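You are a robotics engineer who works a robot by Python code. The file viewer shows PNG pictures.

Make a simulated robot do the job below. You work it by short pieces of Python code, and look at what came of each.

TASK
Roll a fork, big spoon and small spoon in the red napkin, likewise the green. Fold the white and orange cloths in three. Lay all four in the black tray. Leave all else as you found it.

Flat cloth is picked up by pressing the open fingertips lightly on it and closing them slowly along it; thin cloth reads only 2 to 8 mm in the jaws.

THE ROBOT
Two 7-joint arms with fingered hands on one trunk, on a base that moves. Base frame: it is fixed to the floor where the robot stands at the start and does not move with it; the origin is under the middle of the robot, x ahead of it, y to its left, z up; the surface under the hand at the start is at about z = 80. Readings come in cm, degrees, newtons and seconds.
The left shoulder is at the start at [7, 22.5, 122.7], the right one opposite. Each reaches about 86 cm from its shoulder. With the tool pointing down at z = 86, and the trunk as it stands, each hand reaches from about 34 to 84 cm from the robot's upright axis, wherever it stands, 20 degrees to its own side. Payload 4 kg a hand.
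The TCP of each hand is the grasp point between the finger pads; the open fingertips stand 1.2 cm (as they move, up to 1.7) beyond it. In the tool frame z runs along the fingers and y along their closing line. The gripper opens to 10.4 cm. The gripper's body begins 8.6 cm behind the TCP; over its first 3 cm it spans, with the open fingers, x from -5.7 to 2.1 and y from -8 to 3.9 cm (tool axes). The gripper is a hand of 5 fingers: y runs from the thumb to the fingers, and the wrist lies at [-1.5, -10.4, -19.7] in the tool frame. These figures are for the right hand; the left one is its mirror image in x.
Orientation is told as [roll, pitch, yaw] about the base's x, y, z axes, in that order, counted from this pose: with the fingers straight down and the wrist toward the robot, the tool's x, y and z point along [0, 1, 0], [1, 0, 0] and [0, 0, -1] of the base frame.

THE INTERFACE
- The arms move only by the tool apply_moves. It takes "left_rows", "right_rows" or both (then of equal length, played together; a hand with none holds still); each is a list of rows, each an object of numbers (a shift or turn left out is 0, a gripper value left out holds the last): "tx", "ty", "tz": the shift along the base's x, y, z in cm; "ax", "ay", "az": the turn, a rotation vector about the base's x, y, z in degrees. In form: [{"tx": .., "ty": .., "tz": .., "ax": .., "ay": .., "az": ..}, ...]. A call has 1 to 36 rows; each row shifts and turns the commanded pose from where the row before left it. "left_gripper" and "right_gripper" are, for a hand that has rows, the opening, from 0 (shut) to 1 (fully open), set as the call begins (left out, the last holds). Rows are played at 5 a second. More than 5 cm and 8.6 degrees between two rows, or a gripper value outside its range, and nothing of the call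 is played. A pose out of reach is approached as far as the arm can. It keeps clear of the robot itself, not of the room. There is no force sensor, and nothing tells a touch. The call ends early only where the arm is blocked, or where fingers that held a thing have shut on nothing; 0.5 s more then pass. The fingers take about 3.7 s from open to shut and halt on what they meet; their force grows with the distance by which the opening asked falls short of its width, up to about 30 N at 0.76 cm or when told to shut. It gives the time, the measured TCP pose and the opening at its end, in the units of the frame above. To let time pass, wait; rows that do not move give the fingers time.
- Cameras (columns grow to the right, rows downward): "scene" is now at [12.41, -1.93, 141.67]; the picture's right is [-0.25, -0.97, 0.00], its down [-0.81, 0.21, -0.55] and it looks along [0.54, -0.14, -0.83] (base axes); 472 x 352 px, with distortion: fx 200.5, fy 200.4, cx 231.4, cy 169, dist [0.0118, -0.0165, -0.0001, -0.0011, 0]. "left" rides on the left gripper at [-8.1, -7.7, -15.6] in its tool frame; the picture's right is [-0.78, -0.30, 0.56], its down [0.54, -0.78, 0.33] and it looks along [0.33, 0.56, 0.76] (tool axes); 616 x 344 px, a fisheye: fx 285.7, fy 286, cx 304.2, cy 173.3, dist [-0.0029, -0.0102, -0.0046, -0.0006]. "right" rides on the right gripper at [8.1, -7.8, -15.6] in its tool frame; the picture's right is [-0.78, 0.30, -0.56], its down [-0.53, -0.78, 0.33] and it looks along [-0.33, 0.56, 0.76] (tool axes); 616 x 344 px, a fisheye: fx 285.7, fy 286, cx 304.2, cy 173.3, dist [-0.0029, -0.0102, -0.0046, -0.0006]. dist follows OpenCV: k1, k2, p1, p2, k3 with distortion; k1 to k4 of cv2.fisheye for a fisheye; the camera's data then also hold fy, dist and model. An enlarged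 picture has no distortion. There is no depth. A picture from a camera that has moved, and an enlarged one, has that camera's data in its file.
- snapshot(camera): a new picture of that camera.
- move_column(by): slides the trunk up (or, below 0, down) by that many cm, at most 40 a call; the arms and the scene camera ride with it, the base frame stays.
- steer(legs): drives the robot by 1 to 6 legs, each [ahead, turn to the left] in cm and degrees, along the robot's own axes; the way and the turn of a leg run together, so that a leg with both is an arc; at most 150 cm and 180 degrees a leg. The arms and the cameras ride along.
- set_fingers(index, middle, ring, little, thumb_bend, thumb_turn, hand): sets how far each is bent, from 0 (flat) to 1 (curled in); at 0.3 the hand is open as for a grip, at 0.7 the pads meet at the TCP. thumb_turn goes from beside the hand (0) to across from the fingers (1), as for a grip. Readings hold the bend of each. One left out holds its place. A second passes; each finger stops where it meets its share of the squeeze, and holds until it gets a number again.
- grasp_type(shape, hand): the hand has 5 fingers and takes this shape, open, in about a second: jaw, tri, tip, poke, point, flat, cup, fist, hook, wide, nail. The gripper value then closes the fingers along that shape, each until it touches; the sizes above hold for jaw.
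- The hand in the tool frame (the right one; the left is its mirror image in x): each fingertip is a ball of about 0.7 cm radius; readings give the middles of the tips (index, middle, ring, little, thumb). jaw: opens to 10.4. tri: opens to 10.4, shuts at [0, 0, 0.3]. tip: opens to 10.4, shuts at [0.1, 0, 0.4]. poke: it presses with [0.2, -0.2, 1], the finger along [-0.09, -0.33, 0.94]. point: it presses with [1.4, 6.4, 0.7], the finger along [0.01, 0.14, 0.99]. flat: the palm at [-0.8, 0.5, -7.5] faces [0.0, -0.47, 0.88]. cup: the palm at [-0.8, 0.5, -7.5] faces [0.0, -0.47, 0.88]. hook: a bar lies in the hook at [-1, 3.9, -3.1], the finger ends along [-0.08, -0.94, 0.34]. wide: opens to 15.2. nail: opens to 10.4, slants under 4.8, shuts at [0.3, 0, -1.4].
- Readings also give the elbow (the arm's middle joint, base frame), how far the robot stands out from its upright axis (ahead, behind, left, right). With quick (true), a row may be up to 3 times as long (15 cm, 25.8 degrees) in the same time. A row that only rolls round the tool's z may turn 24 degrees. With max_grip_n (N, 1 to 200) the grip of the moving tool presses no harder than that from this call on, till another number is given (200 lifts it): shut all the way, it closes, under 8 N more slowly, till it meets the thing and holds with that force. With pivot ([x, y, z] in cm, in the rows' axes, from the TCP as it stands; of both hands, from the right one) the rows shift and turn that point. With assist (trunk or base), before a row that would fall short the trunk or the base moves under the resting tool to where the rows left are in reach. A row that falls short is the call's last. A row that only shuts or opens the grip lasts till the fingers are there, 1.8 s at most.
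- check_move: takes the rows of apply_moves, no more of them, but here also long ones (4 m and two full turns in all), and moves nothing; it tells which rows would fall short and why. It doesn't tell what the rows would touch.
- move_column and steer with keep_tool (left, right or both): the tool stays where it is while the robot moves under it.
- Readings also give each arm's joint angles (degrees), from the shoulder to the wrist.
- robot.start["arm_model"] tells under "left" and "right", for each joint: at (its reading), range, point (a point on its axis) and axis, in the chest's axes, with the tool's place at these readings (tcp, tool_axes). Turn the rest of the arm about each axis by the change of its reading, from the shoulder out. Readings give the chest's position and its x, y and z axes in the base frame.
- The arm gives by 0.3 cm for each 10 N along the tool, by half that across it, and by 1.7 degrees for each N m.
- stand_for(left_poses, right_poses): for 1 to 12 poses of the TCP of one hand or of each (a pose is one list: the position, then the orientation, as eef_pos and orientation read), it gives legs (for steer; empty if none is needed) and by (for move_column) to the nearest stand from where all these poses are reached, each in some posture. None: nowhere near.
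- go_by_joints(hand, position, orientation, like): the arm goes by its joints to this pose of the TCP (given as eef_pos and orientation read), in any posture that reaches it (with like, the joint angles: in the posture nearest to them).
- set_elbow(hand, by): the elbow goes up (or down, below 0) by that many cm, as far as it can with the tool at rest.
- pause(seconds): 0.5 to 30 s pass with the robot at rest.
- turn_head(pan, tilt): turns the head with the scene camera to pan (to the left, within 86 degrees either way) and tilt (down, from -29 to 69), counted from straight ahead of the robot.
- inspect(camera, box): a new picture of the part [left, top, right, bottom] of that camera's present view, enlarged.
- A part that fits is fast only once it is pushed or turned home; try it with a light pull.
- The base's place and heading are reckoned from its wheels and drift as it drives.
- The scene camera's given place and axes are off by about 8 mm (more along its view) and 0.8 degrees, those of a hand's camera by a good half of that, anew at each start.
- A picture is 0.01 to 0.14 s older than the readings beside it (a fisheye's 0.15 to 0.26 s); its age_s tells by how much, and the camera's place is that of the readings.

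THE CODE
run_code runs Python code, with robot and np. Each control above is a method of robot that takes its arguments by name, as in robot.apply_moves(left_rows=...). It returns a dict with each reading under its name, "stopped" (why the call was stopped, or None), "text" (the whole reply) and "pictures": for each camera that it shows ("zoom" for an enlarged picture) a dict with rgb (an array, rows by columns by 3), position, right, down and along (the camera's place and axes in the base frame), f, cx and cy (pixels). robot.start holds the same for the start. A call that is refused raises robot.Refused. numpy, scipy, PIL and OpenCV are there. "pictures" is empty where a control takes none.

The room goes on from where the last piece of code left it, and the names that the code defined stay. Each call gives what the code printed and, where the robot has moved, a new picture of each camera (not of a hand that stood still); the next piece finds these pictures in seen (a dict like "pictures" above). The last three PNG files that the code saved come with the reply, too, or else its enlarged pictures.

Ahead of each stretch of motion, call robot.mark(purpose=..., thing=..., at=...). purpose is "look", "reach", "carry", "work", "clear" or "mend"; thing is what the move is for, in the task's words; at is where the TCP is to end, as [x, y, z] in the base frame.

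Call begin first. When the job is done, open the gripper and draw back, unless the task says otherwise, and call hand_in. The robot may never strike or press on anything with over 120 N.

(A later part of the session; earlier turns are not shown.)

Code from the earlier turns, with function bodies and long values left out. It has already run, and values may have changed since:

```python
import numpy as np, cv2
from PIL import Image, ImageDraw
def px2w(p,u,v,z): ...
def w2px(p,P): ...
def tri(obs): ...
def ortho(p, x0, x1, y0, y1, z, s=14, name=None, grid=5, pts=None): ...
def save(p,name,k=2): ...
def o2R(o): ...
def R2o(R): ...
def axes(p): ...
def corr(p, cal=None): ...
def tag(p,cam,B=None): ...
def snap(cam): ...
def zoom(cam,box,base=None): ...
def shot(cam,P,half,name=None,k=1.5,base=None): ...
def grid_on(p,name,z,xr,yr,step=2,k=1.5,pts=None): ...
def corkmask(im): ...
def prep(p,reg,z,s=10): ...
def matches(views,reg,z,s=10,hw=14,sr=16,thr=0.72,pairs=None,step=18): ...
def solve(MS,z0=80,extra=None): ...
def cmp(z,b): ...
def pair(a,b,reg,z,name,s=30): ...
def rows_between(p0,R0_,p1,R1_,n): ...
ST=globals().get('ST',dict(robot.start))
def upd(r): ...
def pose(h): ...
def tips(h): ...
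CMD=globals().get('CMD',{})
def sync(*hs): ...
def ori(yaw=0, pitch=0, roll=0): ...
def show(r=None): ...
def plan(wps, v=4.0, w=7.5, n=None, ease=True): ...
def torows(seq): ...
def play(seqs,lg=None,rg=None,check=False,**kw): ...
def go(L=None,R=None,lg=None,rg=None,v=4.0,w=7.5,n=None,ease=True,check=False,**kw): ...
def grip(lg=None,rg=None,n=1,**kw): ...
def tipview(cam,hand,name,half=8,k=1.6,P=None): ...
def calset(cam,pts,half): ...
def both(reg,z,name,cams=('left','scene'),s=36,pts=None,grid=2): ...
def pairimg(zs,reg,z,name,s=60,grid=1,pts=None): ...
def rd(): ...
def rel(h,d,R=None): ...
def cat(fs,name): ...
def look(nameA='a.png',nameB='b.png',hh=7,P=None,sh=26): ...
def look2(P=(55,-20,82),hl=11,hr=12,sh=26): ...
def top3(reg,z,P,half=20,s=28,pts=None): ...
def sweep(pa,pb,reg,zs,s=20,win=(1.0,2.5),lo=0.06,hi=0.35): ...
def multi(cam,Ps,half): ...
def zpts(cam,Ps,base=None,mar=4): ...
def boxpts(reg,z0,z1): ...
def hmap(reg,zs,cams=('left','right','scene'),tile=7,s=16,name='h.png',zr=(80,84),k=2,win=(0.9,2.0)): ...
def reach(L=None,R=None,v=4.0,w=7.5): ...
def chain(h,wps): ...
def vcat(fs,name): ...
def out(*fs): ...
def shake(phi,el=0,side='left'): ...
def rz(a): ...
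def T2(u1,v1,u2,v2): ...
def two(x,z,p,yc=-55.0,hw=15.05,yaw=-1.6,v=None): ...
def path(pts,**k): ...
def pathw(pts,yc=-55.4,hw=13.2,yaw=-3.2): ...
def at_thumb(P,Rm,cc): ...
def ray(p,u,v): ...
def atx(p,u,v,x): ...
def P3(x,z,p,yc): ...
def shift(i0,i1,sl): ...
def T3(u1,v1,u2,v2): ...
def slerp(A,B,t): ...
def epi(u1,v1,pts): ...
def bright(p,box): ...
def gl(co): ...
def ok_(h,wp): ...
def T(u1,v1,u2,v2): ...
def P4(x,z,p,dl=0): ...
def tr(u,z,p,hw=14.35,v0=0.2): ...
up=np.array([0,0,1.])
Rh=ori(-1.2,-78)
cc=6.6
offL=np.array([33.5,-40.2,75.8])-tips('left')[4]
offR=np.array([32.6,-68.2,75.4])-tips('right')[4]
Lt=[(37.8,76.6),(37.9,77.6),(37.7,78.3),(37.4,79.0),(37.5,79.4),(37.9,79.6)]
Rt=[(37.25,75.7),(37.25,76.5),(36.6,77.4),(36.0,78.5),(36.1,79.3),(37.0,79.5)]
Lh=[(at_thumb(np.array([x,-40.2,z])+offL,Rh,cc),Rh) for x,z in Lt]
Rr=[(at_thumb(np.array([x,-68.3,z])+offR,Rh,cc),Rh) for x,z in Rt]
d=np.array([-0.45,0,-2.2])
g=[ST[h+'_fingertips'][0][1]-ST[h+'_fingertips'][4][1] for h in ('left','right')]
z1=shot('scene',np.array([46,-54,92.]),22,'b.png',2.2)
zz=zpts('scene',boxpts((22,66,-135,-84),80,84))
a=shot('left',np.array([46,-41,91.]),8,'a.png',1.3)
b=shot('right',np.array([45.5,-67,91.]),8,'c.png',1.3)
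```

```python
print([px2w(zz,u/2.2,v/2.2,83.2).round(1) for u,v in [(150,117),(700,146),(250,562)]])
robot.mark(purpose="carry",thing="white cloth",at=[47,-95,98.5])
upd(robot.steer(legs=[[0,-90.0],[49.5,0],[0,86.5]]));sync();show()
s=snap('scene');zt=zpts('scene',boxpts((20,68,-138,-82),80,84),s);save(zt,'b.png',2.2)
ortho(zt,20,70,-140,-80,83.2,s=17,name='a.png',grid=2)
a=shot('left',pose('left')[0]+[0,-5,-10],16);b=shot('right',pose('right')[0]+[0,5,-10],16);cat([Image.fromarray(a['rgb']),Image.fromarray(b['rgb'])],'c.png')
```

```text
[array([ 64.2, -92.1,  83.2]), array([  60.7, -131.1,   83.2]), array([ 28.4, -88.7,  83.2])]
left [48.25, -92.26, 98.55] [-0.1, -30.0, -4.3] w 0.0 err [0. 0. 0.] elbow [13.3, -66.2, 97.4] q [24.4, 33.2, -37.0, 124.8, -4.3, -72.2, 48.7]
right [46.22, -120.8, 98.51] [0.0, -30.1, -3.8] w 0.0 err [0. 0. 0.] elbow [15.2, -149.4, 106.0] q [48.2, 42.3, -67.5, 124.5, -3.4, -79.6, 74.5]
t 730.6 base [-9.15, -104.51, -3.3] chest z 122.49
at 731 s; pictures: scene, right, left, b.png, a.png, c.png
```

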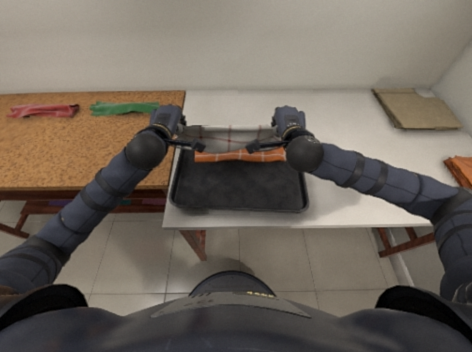

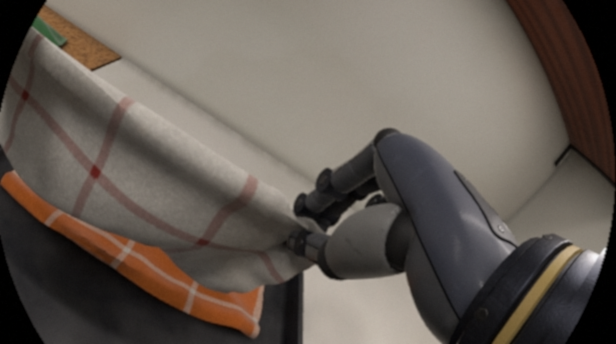

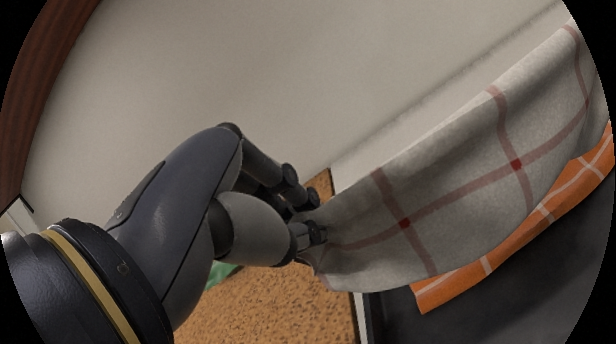

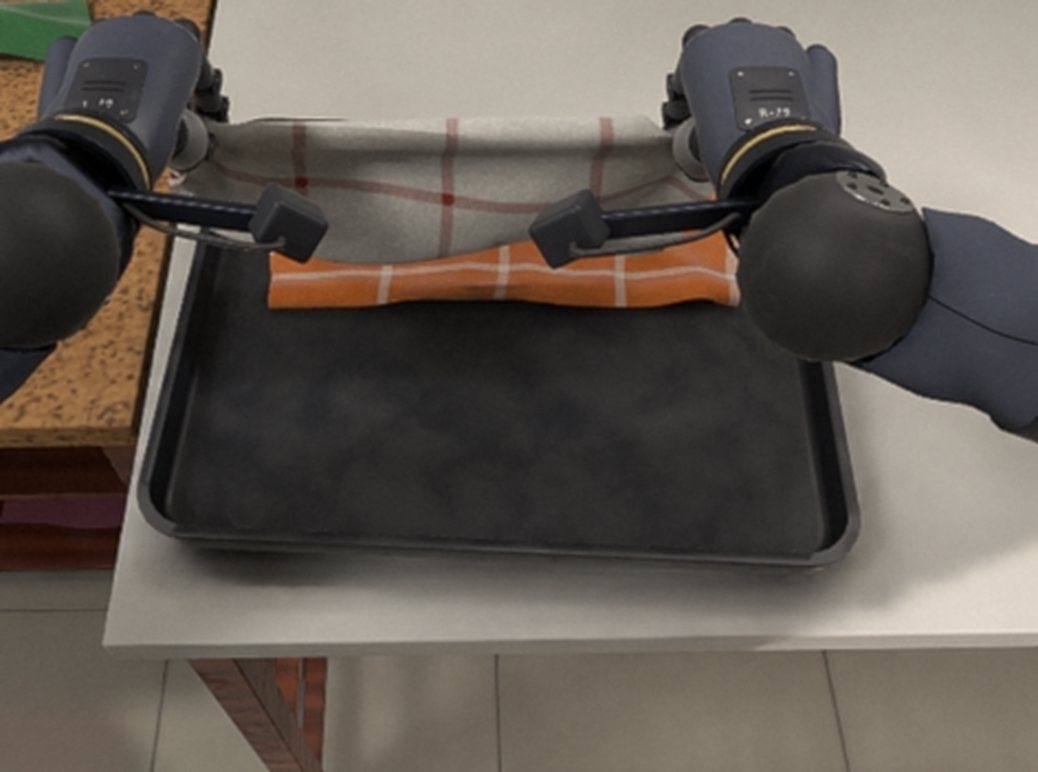

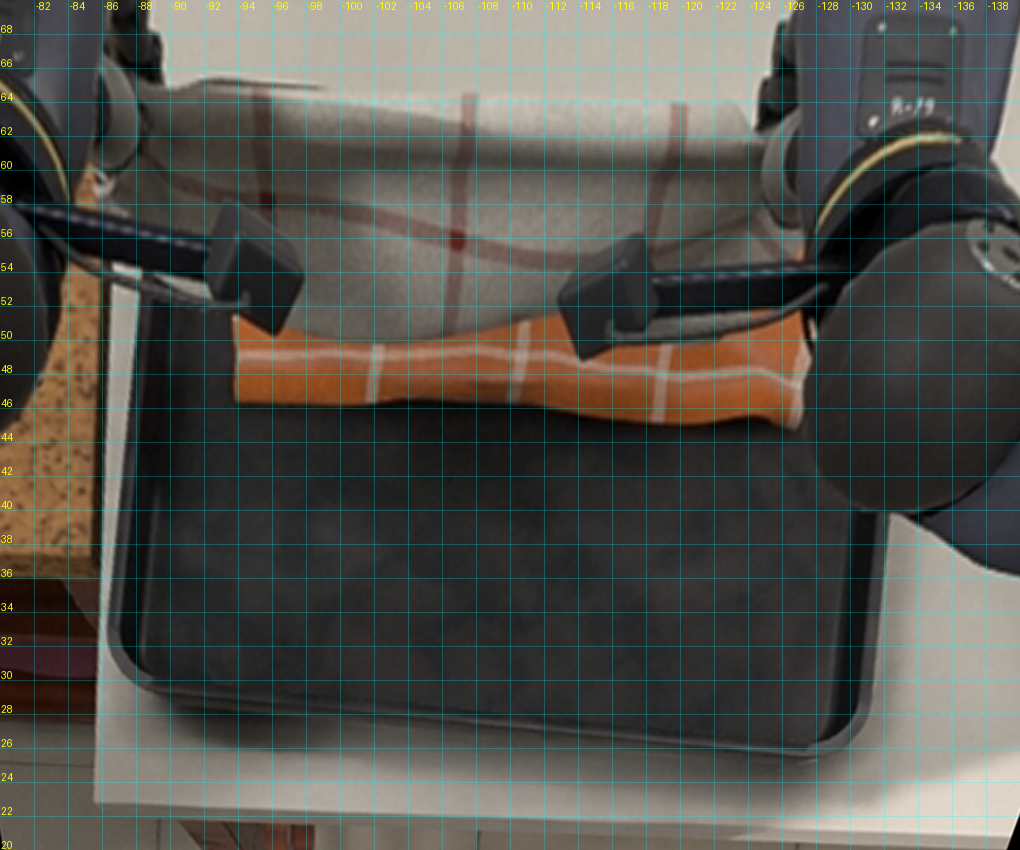

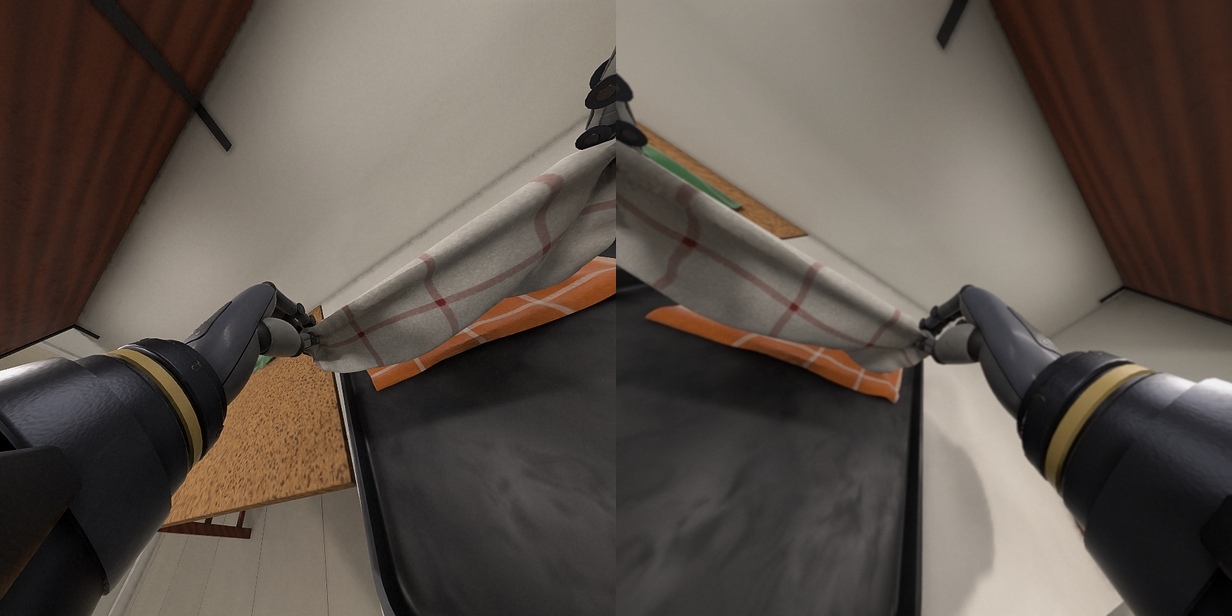

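```python
TC=np.array([45.4,-110.25,0]);TY=-5.5
w_=[tr(u,z,p,hw=14.25,v0=0.0) for u,z,p in [(11,96.5,-30),(13,92.3,-32),(11.5,90.8,-35),(7.5,89.0,-38),(3.2,86.3,-38),(0.0,83.2,-38)]]
L=[x[0] for x in w_];R=[x[1] for x in w_];L[0]+=(2.5,);R[0]+=(2.5,)
if reach(L=L,R=R,v=1.4):
    robot.mark(purpose="carry",thing="white cloth",at=list(L[-1][0]))
    go(L=L,R=R,v=1.4,w=6)
    rd();show()
    zt=zpts('scene',boxpts((24,68,-136,-84),80,84));save(zt,'b.png',2.2)
    ortho(zt,24,68,-137,-83,81.2,s=18,name='a.png',grid=2)
    a=shot('left',pose('left')[0]+[2,-3,0],9);b=shot('right',pose('right')[0]+[2,3,0],9);cat([Image.fromarray(a['rgb']),Image.fromarray(b['rgb'])],'c.png')
```

```text
21 rows ok
left [46.77, -96.13, 83.22] [0.2, -38.0, -5.6] w 0.0 err [ 0.   -0.06  0.02] elbow [4.41, -71.0, 92.0] q [5.5, 23.3, -40.1, 105.4, -42.4, -44.2, 67.6]
right [44.02, -124.48, 83.15] [0.2, -37.7, -5.6] w 0.0 err [-0.01 -0.05 -0.05] elbow [7.4, -149.41, 100.2] q [26.4, 43.4, -70.9, 108.9, -39.2, -63.3, 95.8]
t 735.5 base [-9.15, -104.52, -3.3] chest z 122.54
at 736 s; pictures: scene, right, left, b.png, a.png, c.png
```

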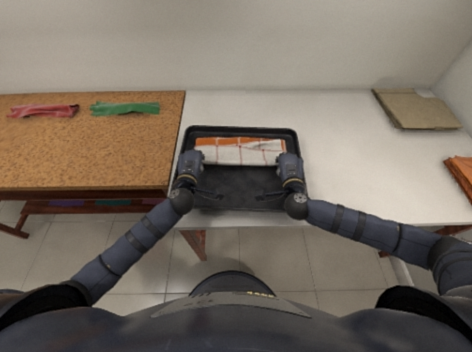

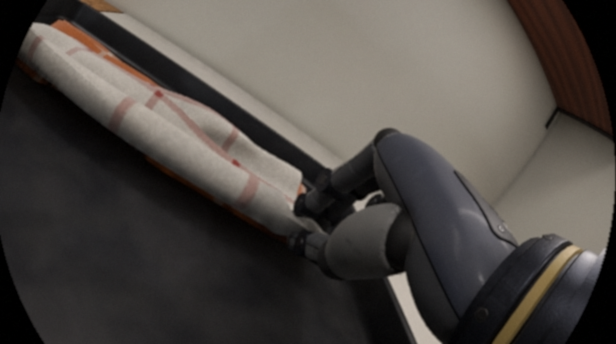

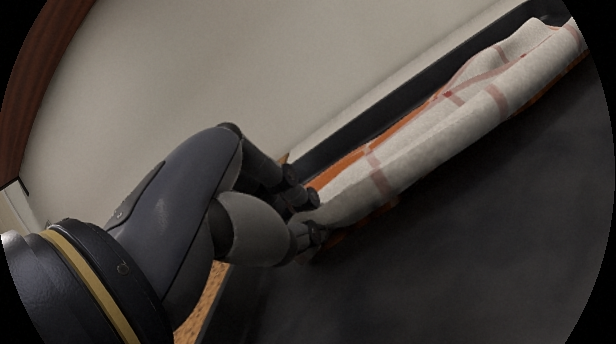

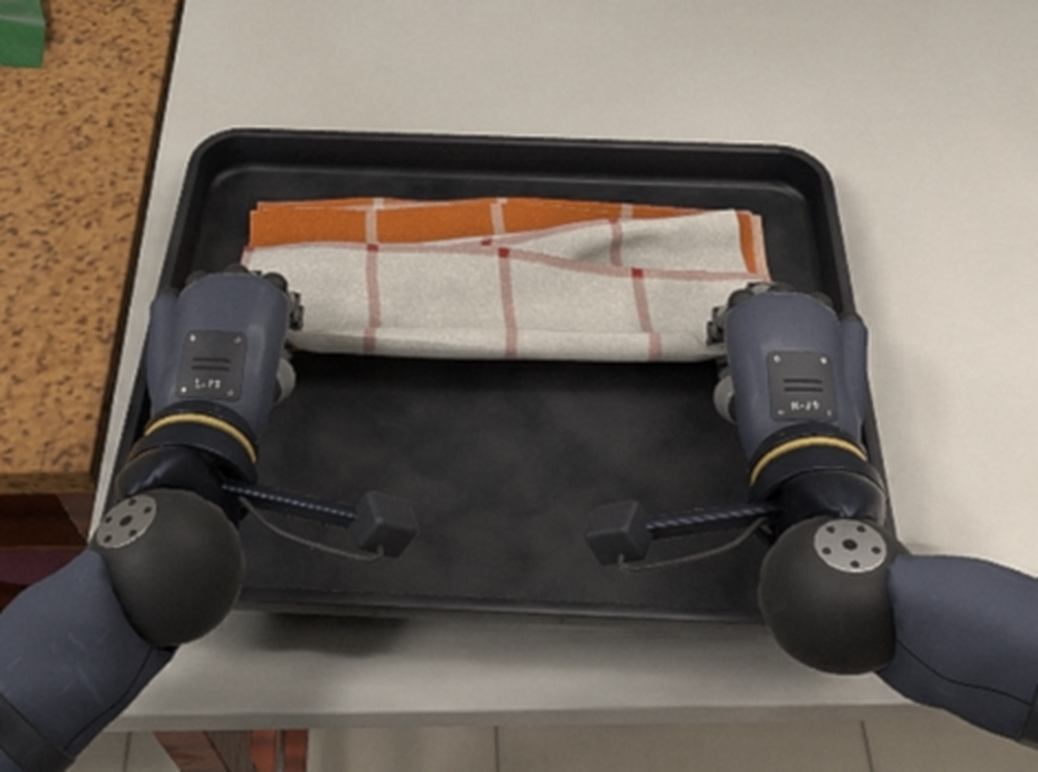

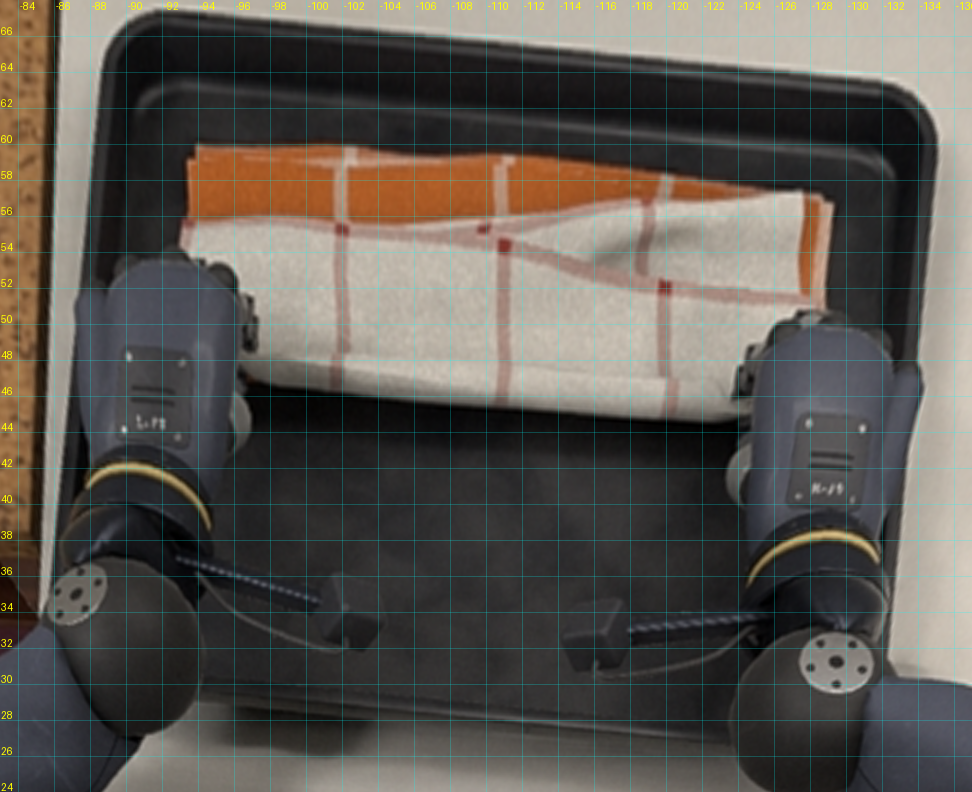

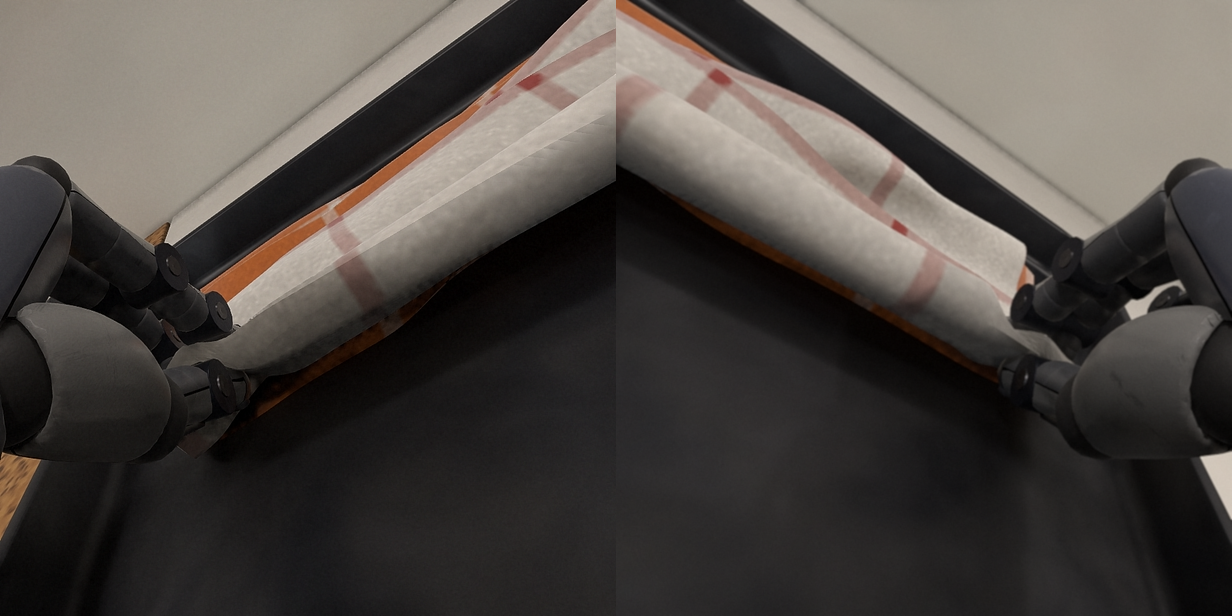

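```python
Rt_=ori(TY,-38);ub=rz(TY)@np.array([1.,0,0]);vb=rz(TY)@np.array([0,1.,0])
Lp=CMD['left'][0]-0.3*ub-0.3*up;Rp=CMD['right'][0]-0.3*ub-0.3*up
go(L=[(Lp,Rt_)],R=[(Rp,Rt_)],n=2)
robot.mark(purpose="clear",thing="white cloth",at=list(Lp-5*ub+12*up))
go(L=[(Lp+0.35*up,Rt_)],R=[(Rp+0.35*up,Rt_)],lg=0.2,rg=0.2,n=3)
go(L=[(Lp-4*ub+0.5*up,Rt_,1.2),(Lp-6*ub+5*up,ori(TY,-30)),(Lp-3*ub+11*up+3*vb,ori(TY,-10))],R=[(Rp-4*ub+0.5*up,Rt_,1.2),(Rp-5*ub+5*up,ori(TY,-25)),(Rp+4*ub+8*up,ori(TY,10))],v=2.5)
rd();show()
zt=zpts('scene',boxpts((34,64,-136,-86),80,84));save(zt,'b.png',2.2)
ortho(zt,34,66,-137,-85,81.8,s=19,name='a.png',grid=2)
a=shot('left',np.array([51,-101,82.]),11);b=shot('right',np.array([49,-121,82.]),11);cat([Image.fromarray(a['rgb']),Image.fromarray(b['rgb'])],'c.png')
```

```text
left [43.84, -92.81, 93.95] [0.0, -9.9, -5.5] w 2.23 err [ 0.07 -0.05  0.05] elbow [13.5, -69.1, 95.9] q [23.6, 27.3, -32.3, 123.8, 9.7, -88.3, 38.9]
right [47.74, -124.84, 90.91] [-0.1, 10.4, -5.5] w 2.18 err [ 0.02 -0.05  0.01] elbow [18.8, -146.9, 107.3] q [54.4, 36.4, -58.6, 97.3, 41.8, -84.4, 51.7]
t 740.2 base [-9.15, -104.51, -3.3] chest z 122.51
at 740 s; pictures: scene, right, left, b.png, a.png, c.png
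```

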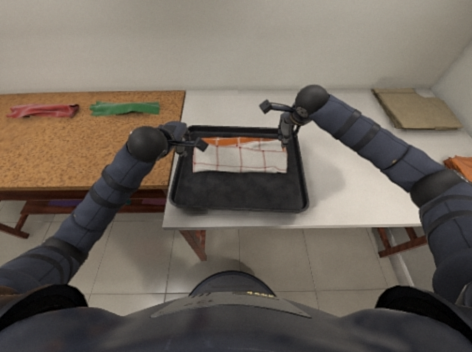

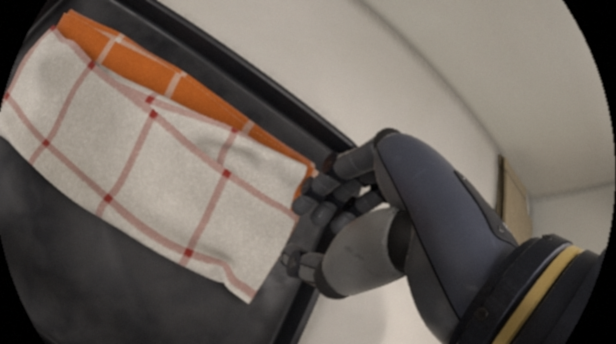

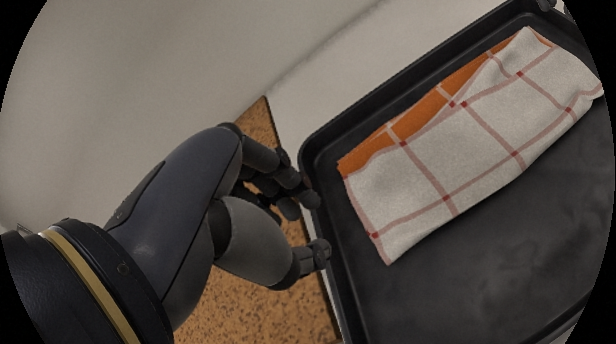

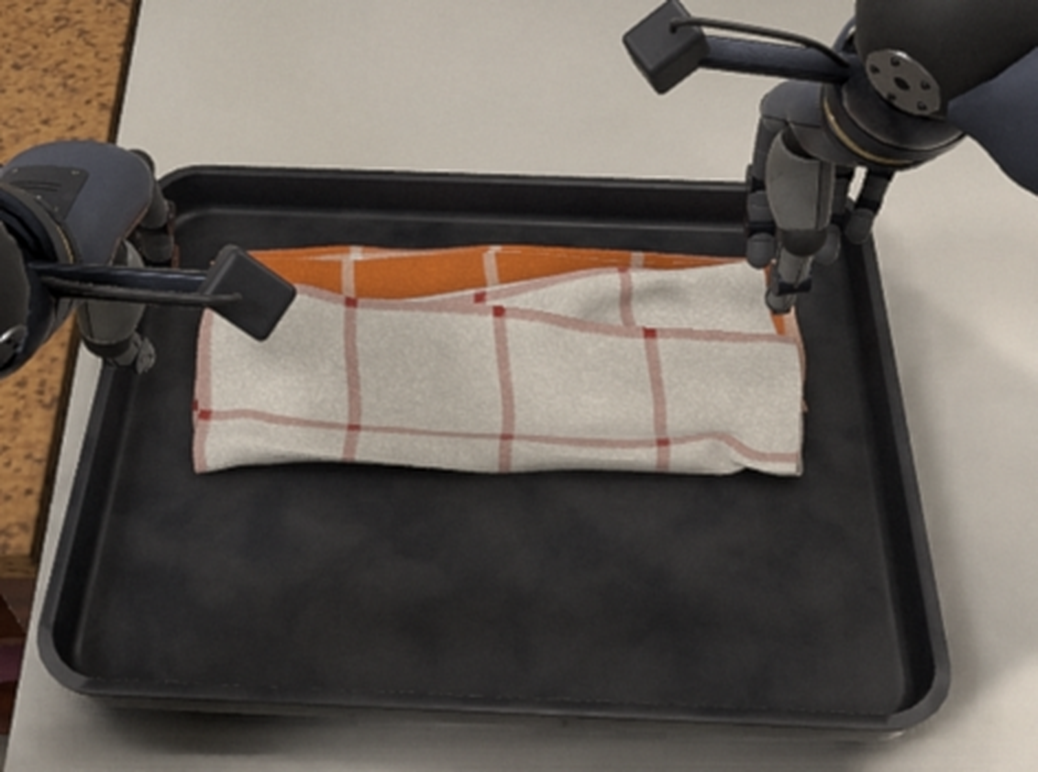

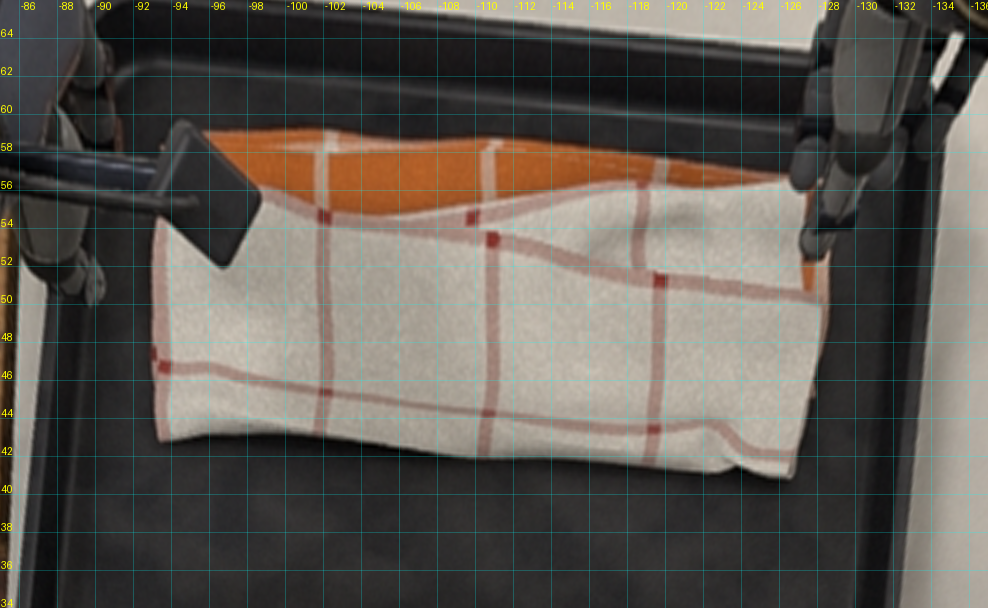

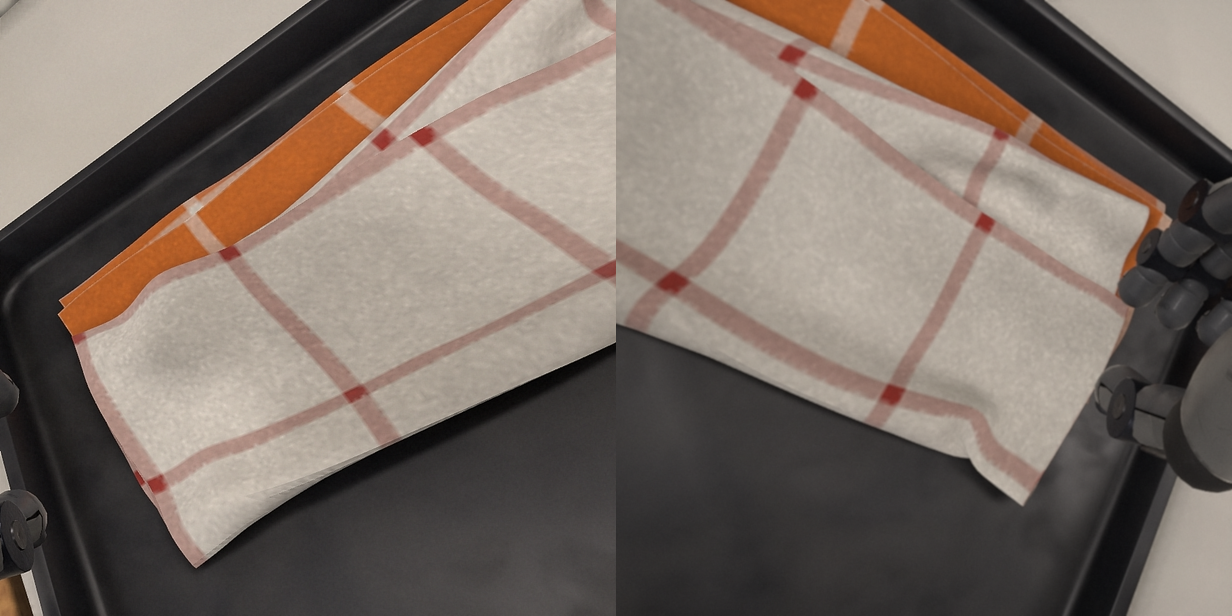

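```python
print(tri([(a,381,140),(b,176,54)]),tri([(a,422,137),(b,189,89)]),tri([(b,384,135),(zt,625/2.2,268/2.2)]),tri([(b,370,222),(zt,650/2.2,333/2.2)]),tri([(b,275,395),(zt,662/2.2,442/2.2)]))
R25=ori(TY,25)
def fing(u,v,z,Rm=R25,cc=7.1): return TC+u*ub+v*vb+z*up-Rm@np.array([0,cc/2,0.35])
W=[(fing(11.3,-11.9,85.5),R25),(fing(11.0,-11.9,81.95),R25,0.9)]
if reach(R=W):
    robot.mark(purpose="mend",thing="white cloth",at=list(fing(7,-11.9,81.9)))
    go(R=W,rg=0.55,v=2.2)
    rd();show();print(tips('right').round(2))
    b0=shot('right',np.array([52,-121,82.]),8,'a.png')
```

```text
(array([  54.18410071, -109.87751365,   82.1869203 ]), array([0.06, 0.06])) (array([  53.14212582, -110.93332464,   82.02522271]), array([0.05, 0.05])) (array([  55.05427232, -118.63223635,   83.23566901]), array([0.03, 0.03])) (array([  51.68913877, -120.01030622,   81.11410311]), array([0.04, 0.04])) (array([  43.20081843, -119.40258661,   82.03086805]), array([0.06, 0.06]))
7 rows ok
left [43.81, -92.81, 93.93] [0.0, -10.0, -5.5] w 2.23 err [ 0.04 -0.05  0.03] elbow [13.5, -69.1, 95.9] q [23.5, 27.3, -32.4, 123.8, 9.5, -88.2, 39.0]
right [52.08, -122.9, 83.72] [0.0, 25.1, -5.3] w 5.59 err [-0.07 -0.04 -0.05] elbow [23.5, -139.0, 106.7] q [58.1, 20.6, -60.0, 63.4, 48.7, -81.2, 37.1]
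t 742.3 base [-9.15, -104.51, -3.3] chest z 122.51
[[  55.12 -122.57   81.86]
 [  55.09 -124.27   81.84]
 [  55.04 -126.01   82.21]
 [  55.61 -127.55   83.24]
 [  48.71 -122.55   84.95]]
at 742 s; pictures: scene, right, a.png
```

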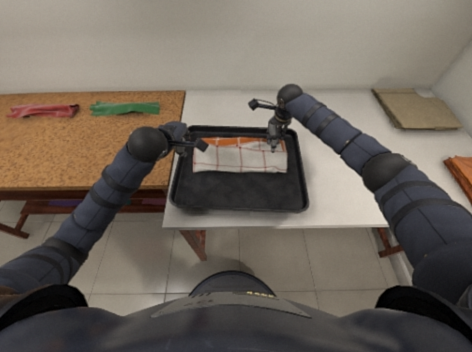

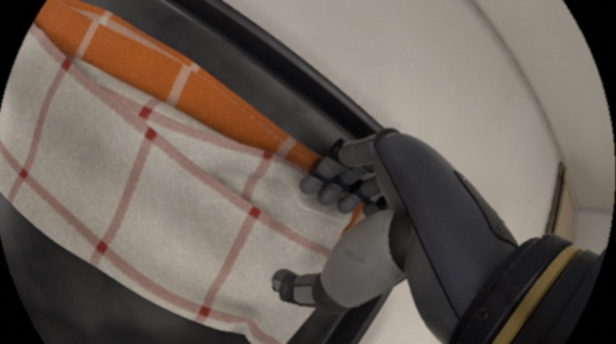

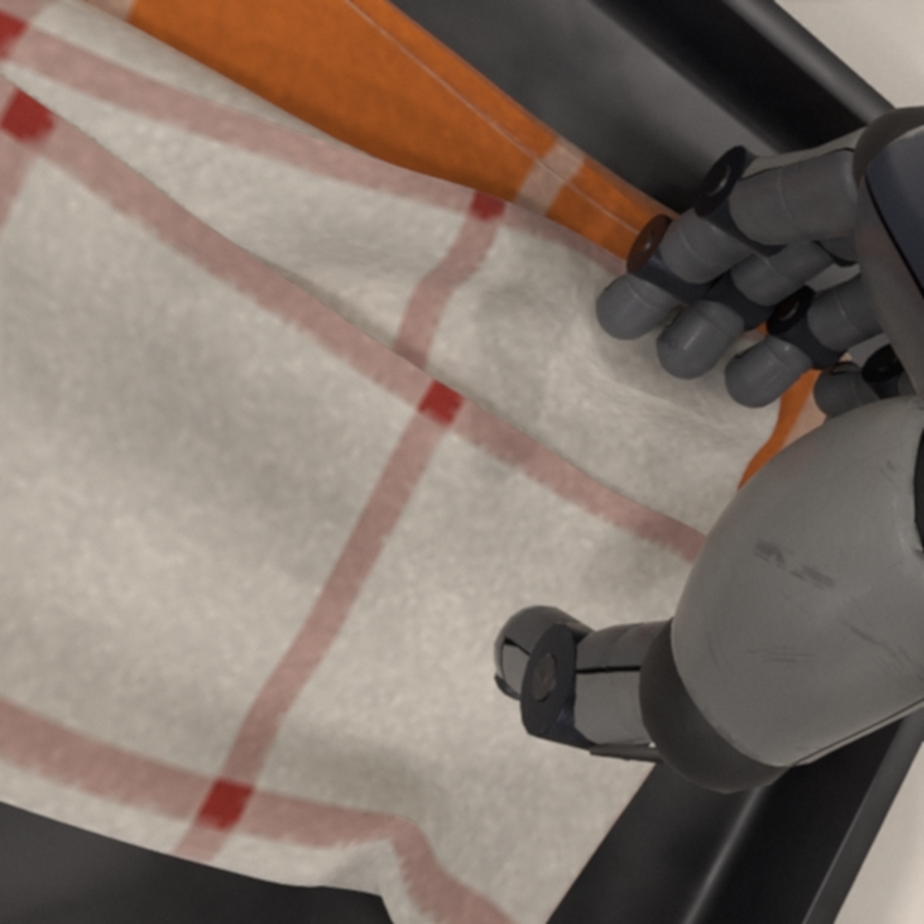

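```python
go(R=[(fing(10.5,-11.9,81.72),R25),(fing(7.5,-11.9,81.68),R25)],v=0.45)
rd();show();print(tips('right').round(2))
b1=shot('right',np.array([50,-120,82.]),9,'a.png')
zt=zpts('scene',boxpts((34,64,-136,-86),80,84));save(zt,'b.png',2.2)
```

```text
left [43.81, -92.8, 93.92] [0.0, -10.0, -5.5] w 2.23 err [ 0.04 -0.04  0.02] elbow [13.5, -69.1, 95.9] q [23.5, 27.3, -32.4, 123.8, 9.5, -88.1, 39.0]
right [48.61, -122.63, 83.46] [0.0, 25.0, -5.3] w 5.59 err [-0.06 -0.11 -0.04] elbow [21.7, -141.5, 105.8] q [55.1, 25.5, -61.3, 74.6, 48.8, -83.1, 43.0]
t 744.4 base [-9.15, -104.51, -3.3] chest z 122.52
[[  51.74 -122.31   81.49]
 [  51.46 -123.95   81.65]
 [  51.57 -125.74   81.95]
 [  52.14 -127.28   82.99]
 [  45.24 -122.28   84.69]]
at 744 s; pictures: scene, right, a.png, b.png
```

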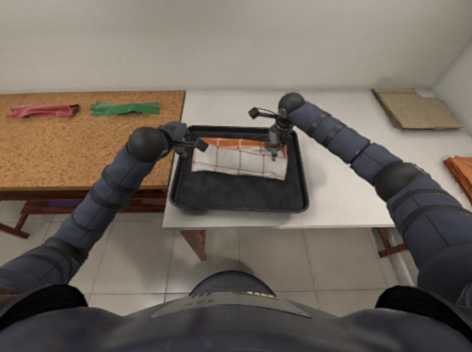

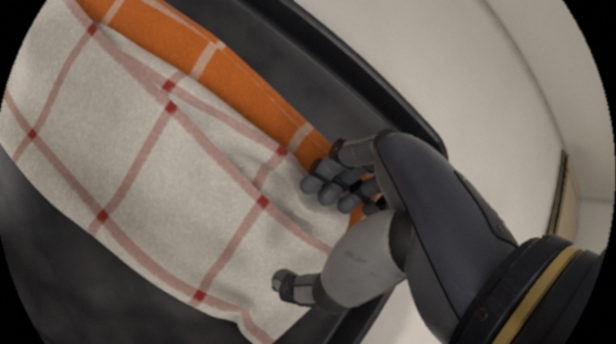

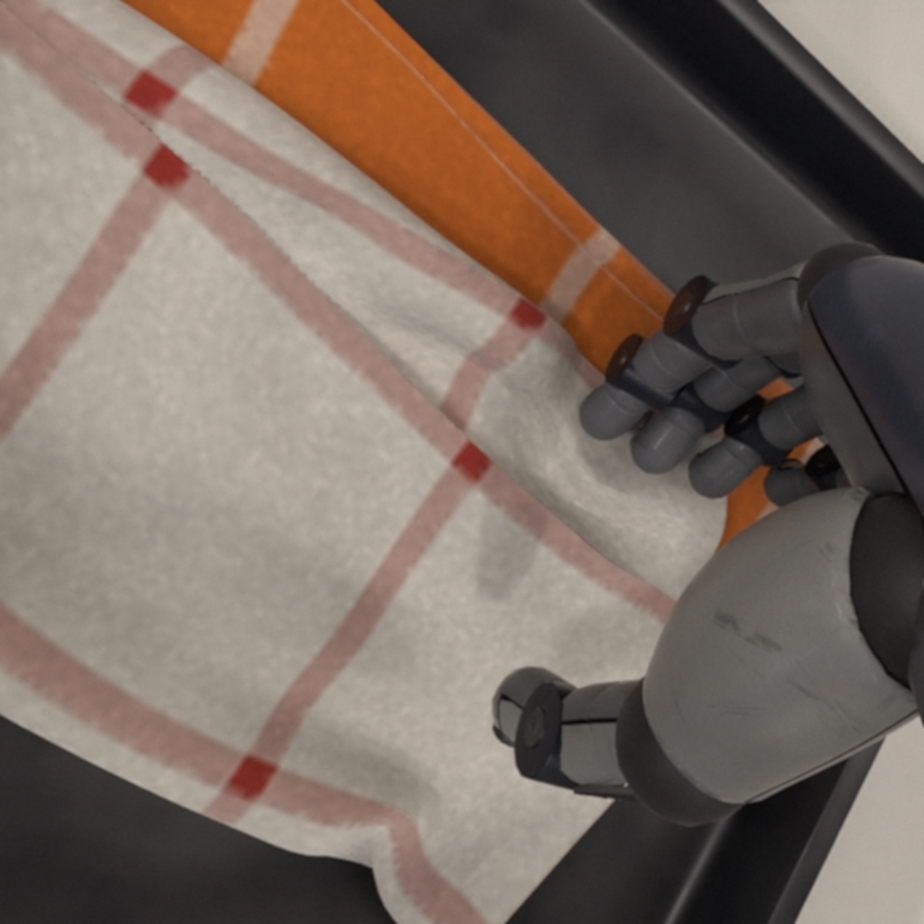

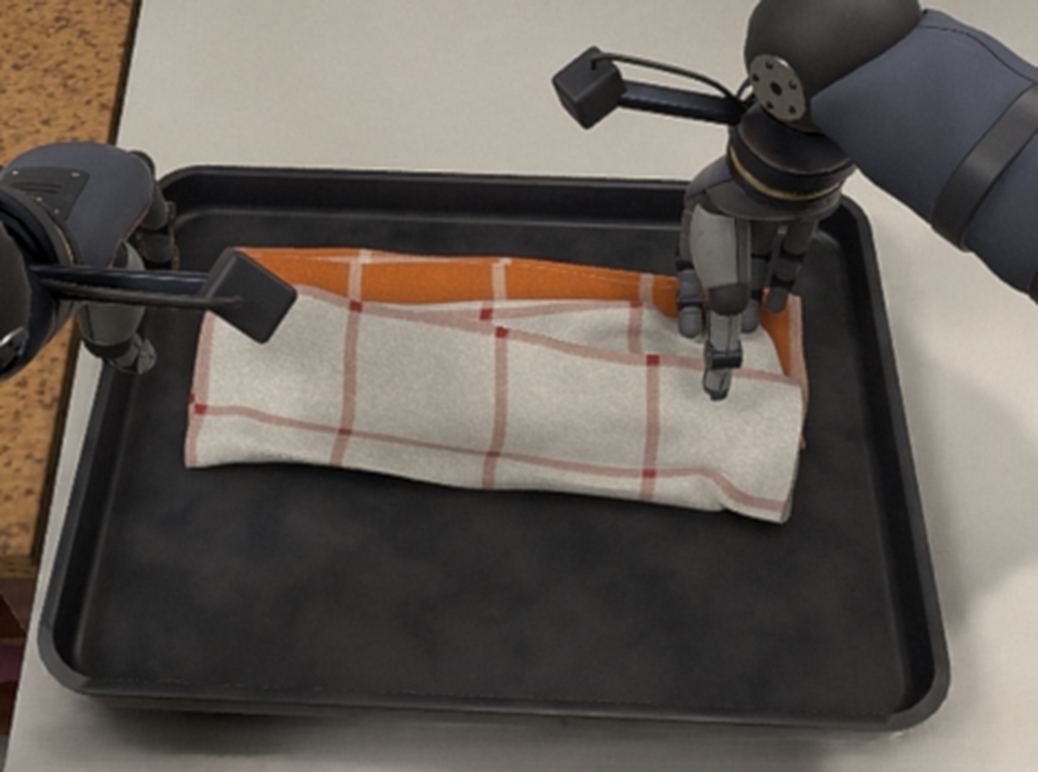

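```python
import inspect as _insp
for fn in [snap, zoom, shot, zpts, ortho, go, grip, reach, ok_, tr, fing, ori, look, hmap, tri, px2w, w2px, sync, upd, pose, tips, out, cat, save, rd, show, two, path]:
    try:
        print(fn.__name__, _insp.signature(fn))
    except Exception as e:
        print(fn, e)
print(ST.keys())
show()
```

```text
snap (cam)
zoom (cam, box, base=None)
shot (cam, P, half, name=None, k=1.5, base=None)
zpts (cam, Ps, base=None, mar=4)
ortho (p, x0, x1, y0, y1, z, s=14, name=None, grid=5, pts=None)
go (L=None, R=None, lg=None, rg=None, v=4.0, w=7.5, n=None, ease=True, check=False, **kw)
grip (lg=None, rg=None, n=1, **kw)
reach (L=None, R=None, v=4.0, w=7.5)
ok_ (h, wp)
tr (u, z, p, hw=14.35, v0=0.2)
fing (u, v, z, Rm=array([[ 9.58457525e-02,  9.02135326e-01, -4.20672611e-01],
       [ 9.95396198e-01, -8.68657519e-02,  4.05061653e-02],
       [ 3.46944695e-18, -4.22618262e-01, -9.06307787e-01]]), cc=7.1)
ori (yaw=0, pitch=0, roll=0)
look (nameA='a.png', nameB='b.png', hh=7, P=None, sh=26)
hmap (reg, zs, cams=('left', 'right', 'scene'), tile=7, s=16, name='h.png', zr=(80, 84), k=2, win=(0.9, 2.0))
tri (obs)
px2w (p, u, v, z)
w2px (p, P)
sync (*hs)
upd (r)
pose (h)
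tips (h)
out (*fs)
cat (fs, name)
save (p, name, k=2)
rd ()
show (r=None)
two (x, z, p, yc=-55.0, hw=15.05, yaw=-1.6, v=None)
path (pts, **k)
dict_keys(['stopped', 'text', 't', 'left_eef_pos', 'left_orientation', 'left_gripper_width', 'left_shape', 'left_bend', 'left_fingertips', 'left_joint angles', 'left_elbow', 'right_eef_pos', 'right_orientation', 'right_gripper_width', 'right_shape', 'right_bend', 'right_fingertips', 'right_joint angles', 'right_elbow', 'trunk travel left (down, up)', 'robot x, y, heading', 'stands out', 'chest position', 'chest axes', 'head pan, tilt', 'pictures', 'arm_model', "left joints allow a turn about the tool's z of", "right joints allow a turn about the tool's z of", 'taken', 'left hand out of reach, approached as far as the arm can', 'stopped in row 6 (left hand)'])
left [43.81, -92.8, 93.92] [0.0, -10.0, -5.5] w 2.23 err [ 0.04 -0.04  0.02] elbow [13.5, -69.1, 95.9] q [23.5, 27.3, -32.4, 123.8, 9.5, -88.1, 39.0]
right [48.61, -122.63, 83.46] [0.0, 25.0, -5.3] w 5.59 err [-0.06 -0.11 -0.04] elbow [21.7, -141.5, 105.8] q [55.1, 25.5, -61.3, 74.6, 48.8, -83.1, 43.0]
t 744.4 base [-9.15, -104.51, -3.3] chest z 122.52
at 744 s; pictures: none, as the robot has not moved
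```

```python
import inspect as _insp
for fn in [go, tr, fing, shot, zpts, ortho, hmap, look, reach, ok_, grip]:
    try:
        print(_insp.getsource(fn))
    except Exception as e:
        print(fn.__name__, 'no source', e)
rd()
p=snap('scene'); save(p,'a.png',2)
P=np.r_[TC[0],TC[1],81] if len(TC)==2 else np.array(TC)
print(TC,TY,ub,vb)
z=shot('scene',P,26,'b.png',1.5)
pr=snap('right'); save(pr,'c.png',2)
out('a.png','b.png','c.png')
```

```text
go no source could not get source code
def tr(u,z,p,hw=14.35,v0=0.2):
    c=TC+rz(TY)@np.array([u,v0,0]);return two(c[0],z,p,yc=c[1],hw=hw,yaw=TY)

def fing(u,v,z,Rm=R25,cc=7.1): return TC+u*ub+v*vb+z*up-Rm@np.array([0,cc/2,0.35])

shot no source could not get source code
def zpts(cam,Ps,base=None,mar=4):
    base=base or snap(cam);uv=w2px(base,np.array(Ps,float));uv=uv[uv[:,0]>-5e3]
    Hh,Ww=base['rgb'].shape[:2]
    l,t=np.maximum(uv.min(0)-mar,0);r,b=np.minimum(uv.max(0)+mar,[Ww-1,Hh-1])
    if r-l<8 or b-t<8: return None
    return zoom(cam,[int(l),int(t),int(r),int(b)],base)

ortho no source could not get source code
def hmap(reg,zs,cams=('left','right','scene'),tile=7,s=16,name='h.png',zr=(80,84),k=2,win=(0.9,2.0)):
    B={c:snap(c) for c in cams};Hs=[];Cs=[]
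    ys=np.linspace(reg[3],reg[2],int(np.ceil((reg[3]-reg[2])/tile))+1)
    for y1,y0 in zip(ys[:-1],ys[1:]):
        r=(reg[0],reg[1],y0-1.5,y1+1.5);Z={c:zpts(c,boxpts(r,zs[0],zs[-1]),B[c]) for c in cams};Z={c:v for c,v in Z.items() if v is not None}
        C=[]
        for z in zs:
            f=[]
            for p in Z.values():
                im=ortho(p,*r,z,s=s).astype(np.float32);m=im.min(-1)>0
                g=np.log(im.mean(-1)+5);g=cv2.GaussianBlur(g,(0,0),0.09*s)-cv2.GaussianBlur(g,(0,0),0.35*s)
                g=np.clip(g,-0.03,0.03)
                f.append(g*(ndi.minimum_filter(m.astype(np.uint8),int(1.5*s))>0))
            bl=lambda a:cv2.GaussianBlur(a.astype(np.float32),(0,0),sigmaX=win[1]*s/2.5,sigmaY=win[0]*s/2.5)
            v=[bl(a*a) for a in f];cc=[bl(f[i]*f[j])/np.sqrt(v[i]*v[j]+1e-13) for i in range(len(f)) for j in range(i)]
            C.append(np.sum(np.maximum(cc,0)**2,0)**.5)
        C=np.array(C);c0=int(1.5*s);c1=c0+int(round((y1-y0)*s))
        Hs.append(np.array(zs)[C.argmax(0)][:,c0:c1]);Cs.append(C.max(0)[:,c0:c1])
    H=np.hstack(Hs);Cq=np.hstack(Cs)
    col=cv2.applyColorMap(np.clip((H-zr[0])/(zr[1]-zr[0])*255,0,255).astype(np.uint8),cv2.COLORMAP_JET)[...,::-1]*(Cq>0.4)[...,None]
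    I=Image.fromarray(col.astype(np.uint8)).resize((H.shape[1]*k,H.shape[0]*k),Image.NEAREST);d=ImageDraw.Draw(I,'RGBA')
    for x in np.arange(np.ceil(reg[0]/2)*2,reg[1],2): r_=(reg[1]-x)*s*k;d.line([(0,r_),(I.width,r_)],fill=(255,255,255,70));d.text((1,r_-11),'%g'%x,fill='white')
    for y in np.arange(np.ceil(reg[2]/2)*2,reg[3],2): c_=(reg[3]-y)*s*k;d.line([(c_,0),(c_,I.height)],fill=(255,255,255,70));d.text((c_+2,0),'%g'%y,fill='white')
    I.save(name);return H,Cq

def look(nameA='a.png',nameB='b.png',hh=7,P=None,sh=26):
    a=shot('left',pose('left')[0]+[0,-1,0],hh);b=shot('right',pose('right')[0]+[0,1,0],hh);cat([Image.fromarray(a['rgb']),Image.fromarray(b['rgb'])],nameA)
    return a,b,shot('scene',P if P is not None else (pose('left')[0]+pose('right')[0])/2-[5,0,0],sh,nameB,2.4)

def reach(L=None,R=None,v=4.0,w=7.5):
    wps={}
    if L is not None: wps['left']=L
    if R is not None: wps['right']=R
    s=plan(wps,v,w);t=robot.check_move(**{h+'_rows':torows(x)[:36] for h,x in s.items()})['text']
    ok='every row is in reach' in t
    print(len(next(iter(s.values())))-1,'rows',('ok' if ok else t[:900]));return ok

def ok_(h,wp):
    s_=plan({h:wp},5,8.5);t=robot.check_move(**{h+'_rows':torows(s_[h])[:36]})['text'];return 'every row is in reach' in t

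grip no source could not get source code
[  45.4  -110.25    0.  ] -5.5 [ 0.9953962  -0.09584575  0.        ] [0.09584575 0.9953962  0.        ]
at 744 s; pictures: o0.png, o1.png, o2.png
```

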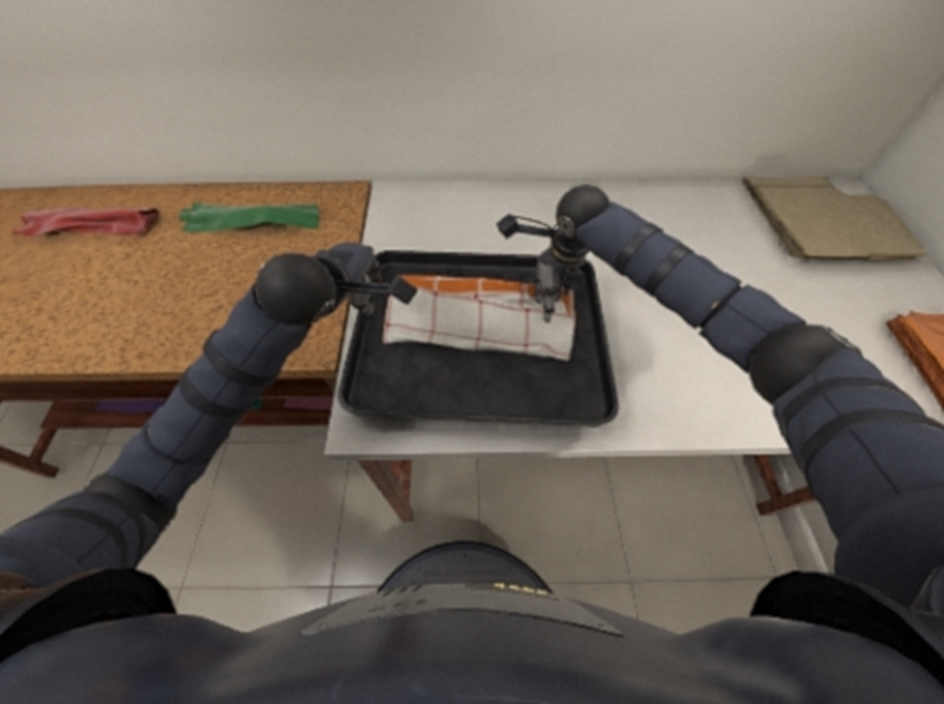

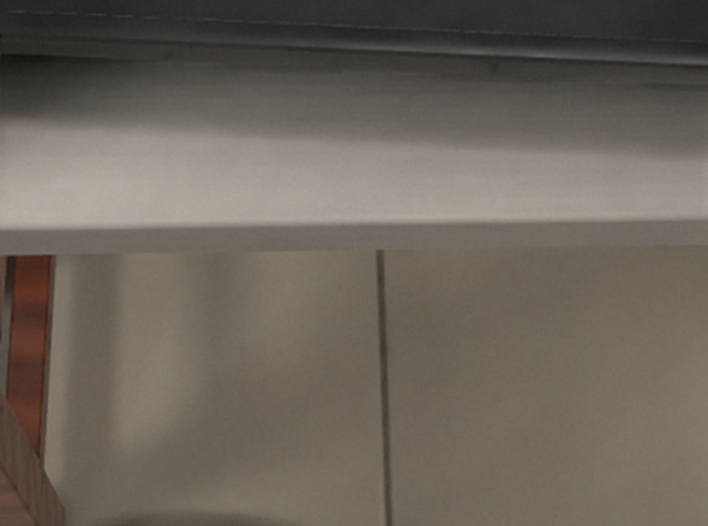

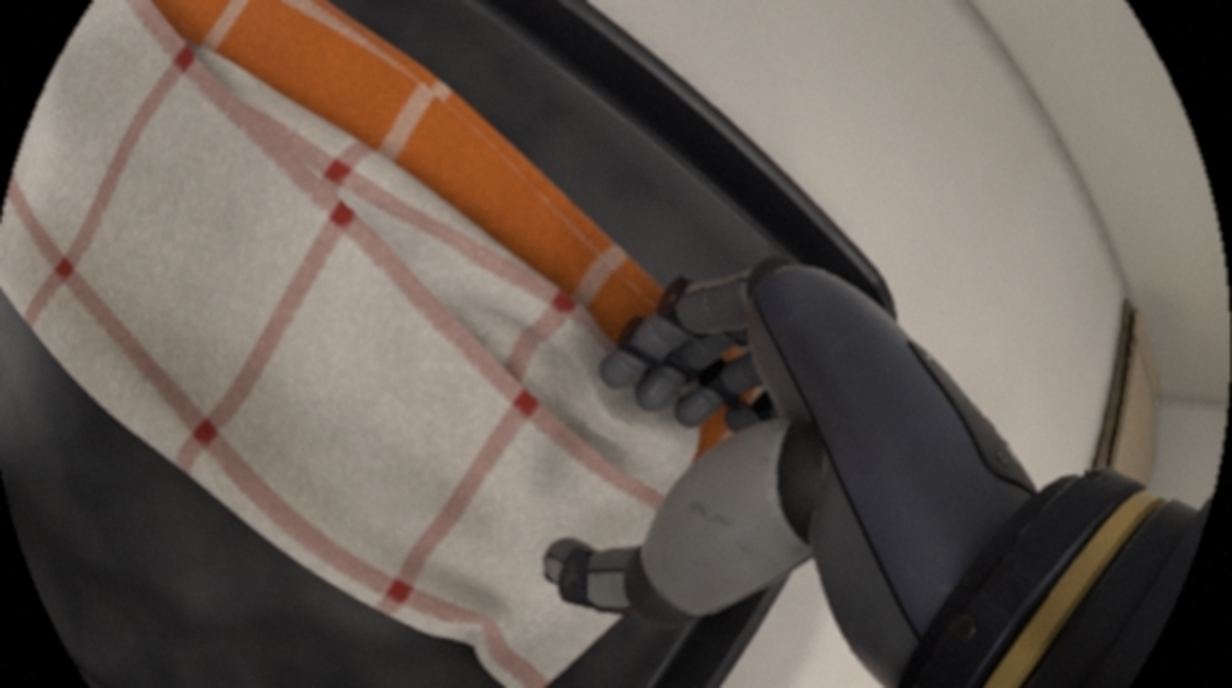

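```python
reg=(30,66,-134,-88)
z=zpts('scene',boxpts(reg,80,83))
save(z,'a.png',2)
ortho(z,*reg,81.2,s=24,name='b.png',grid=2)
zl=zpts('left',boxpts((36,62,-130,-90),80,83))
save(zl,'c.png',2)
out('a.png','b.png','c.png')
print(tips('right'))
```

```text
[[  51.74018853 -122.30775968   81.49086797]
 [  51.46228844 -123.94910714   81.64850696]
 [  51.57120092 -125.73681042   81.95125281]
 [  52.13678525 -127.27563271   82.99055081]
 [  45.23930052 -122.27713792   84.68718107]]
at 744 s; pictures: o0.png, o1.png, o2.png
```

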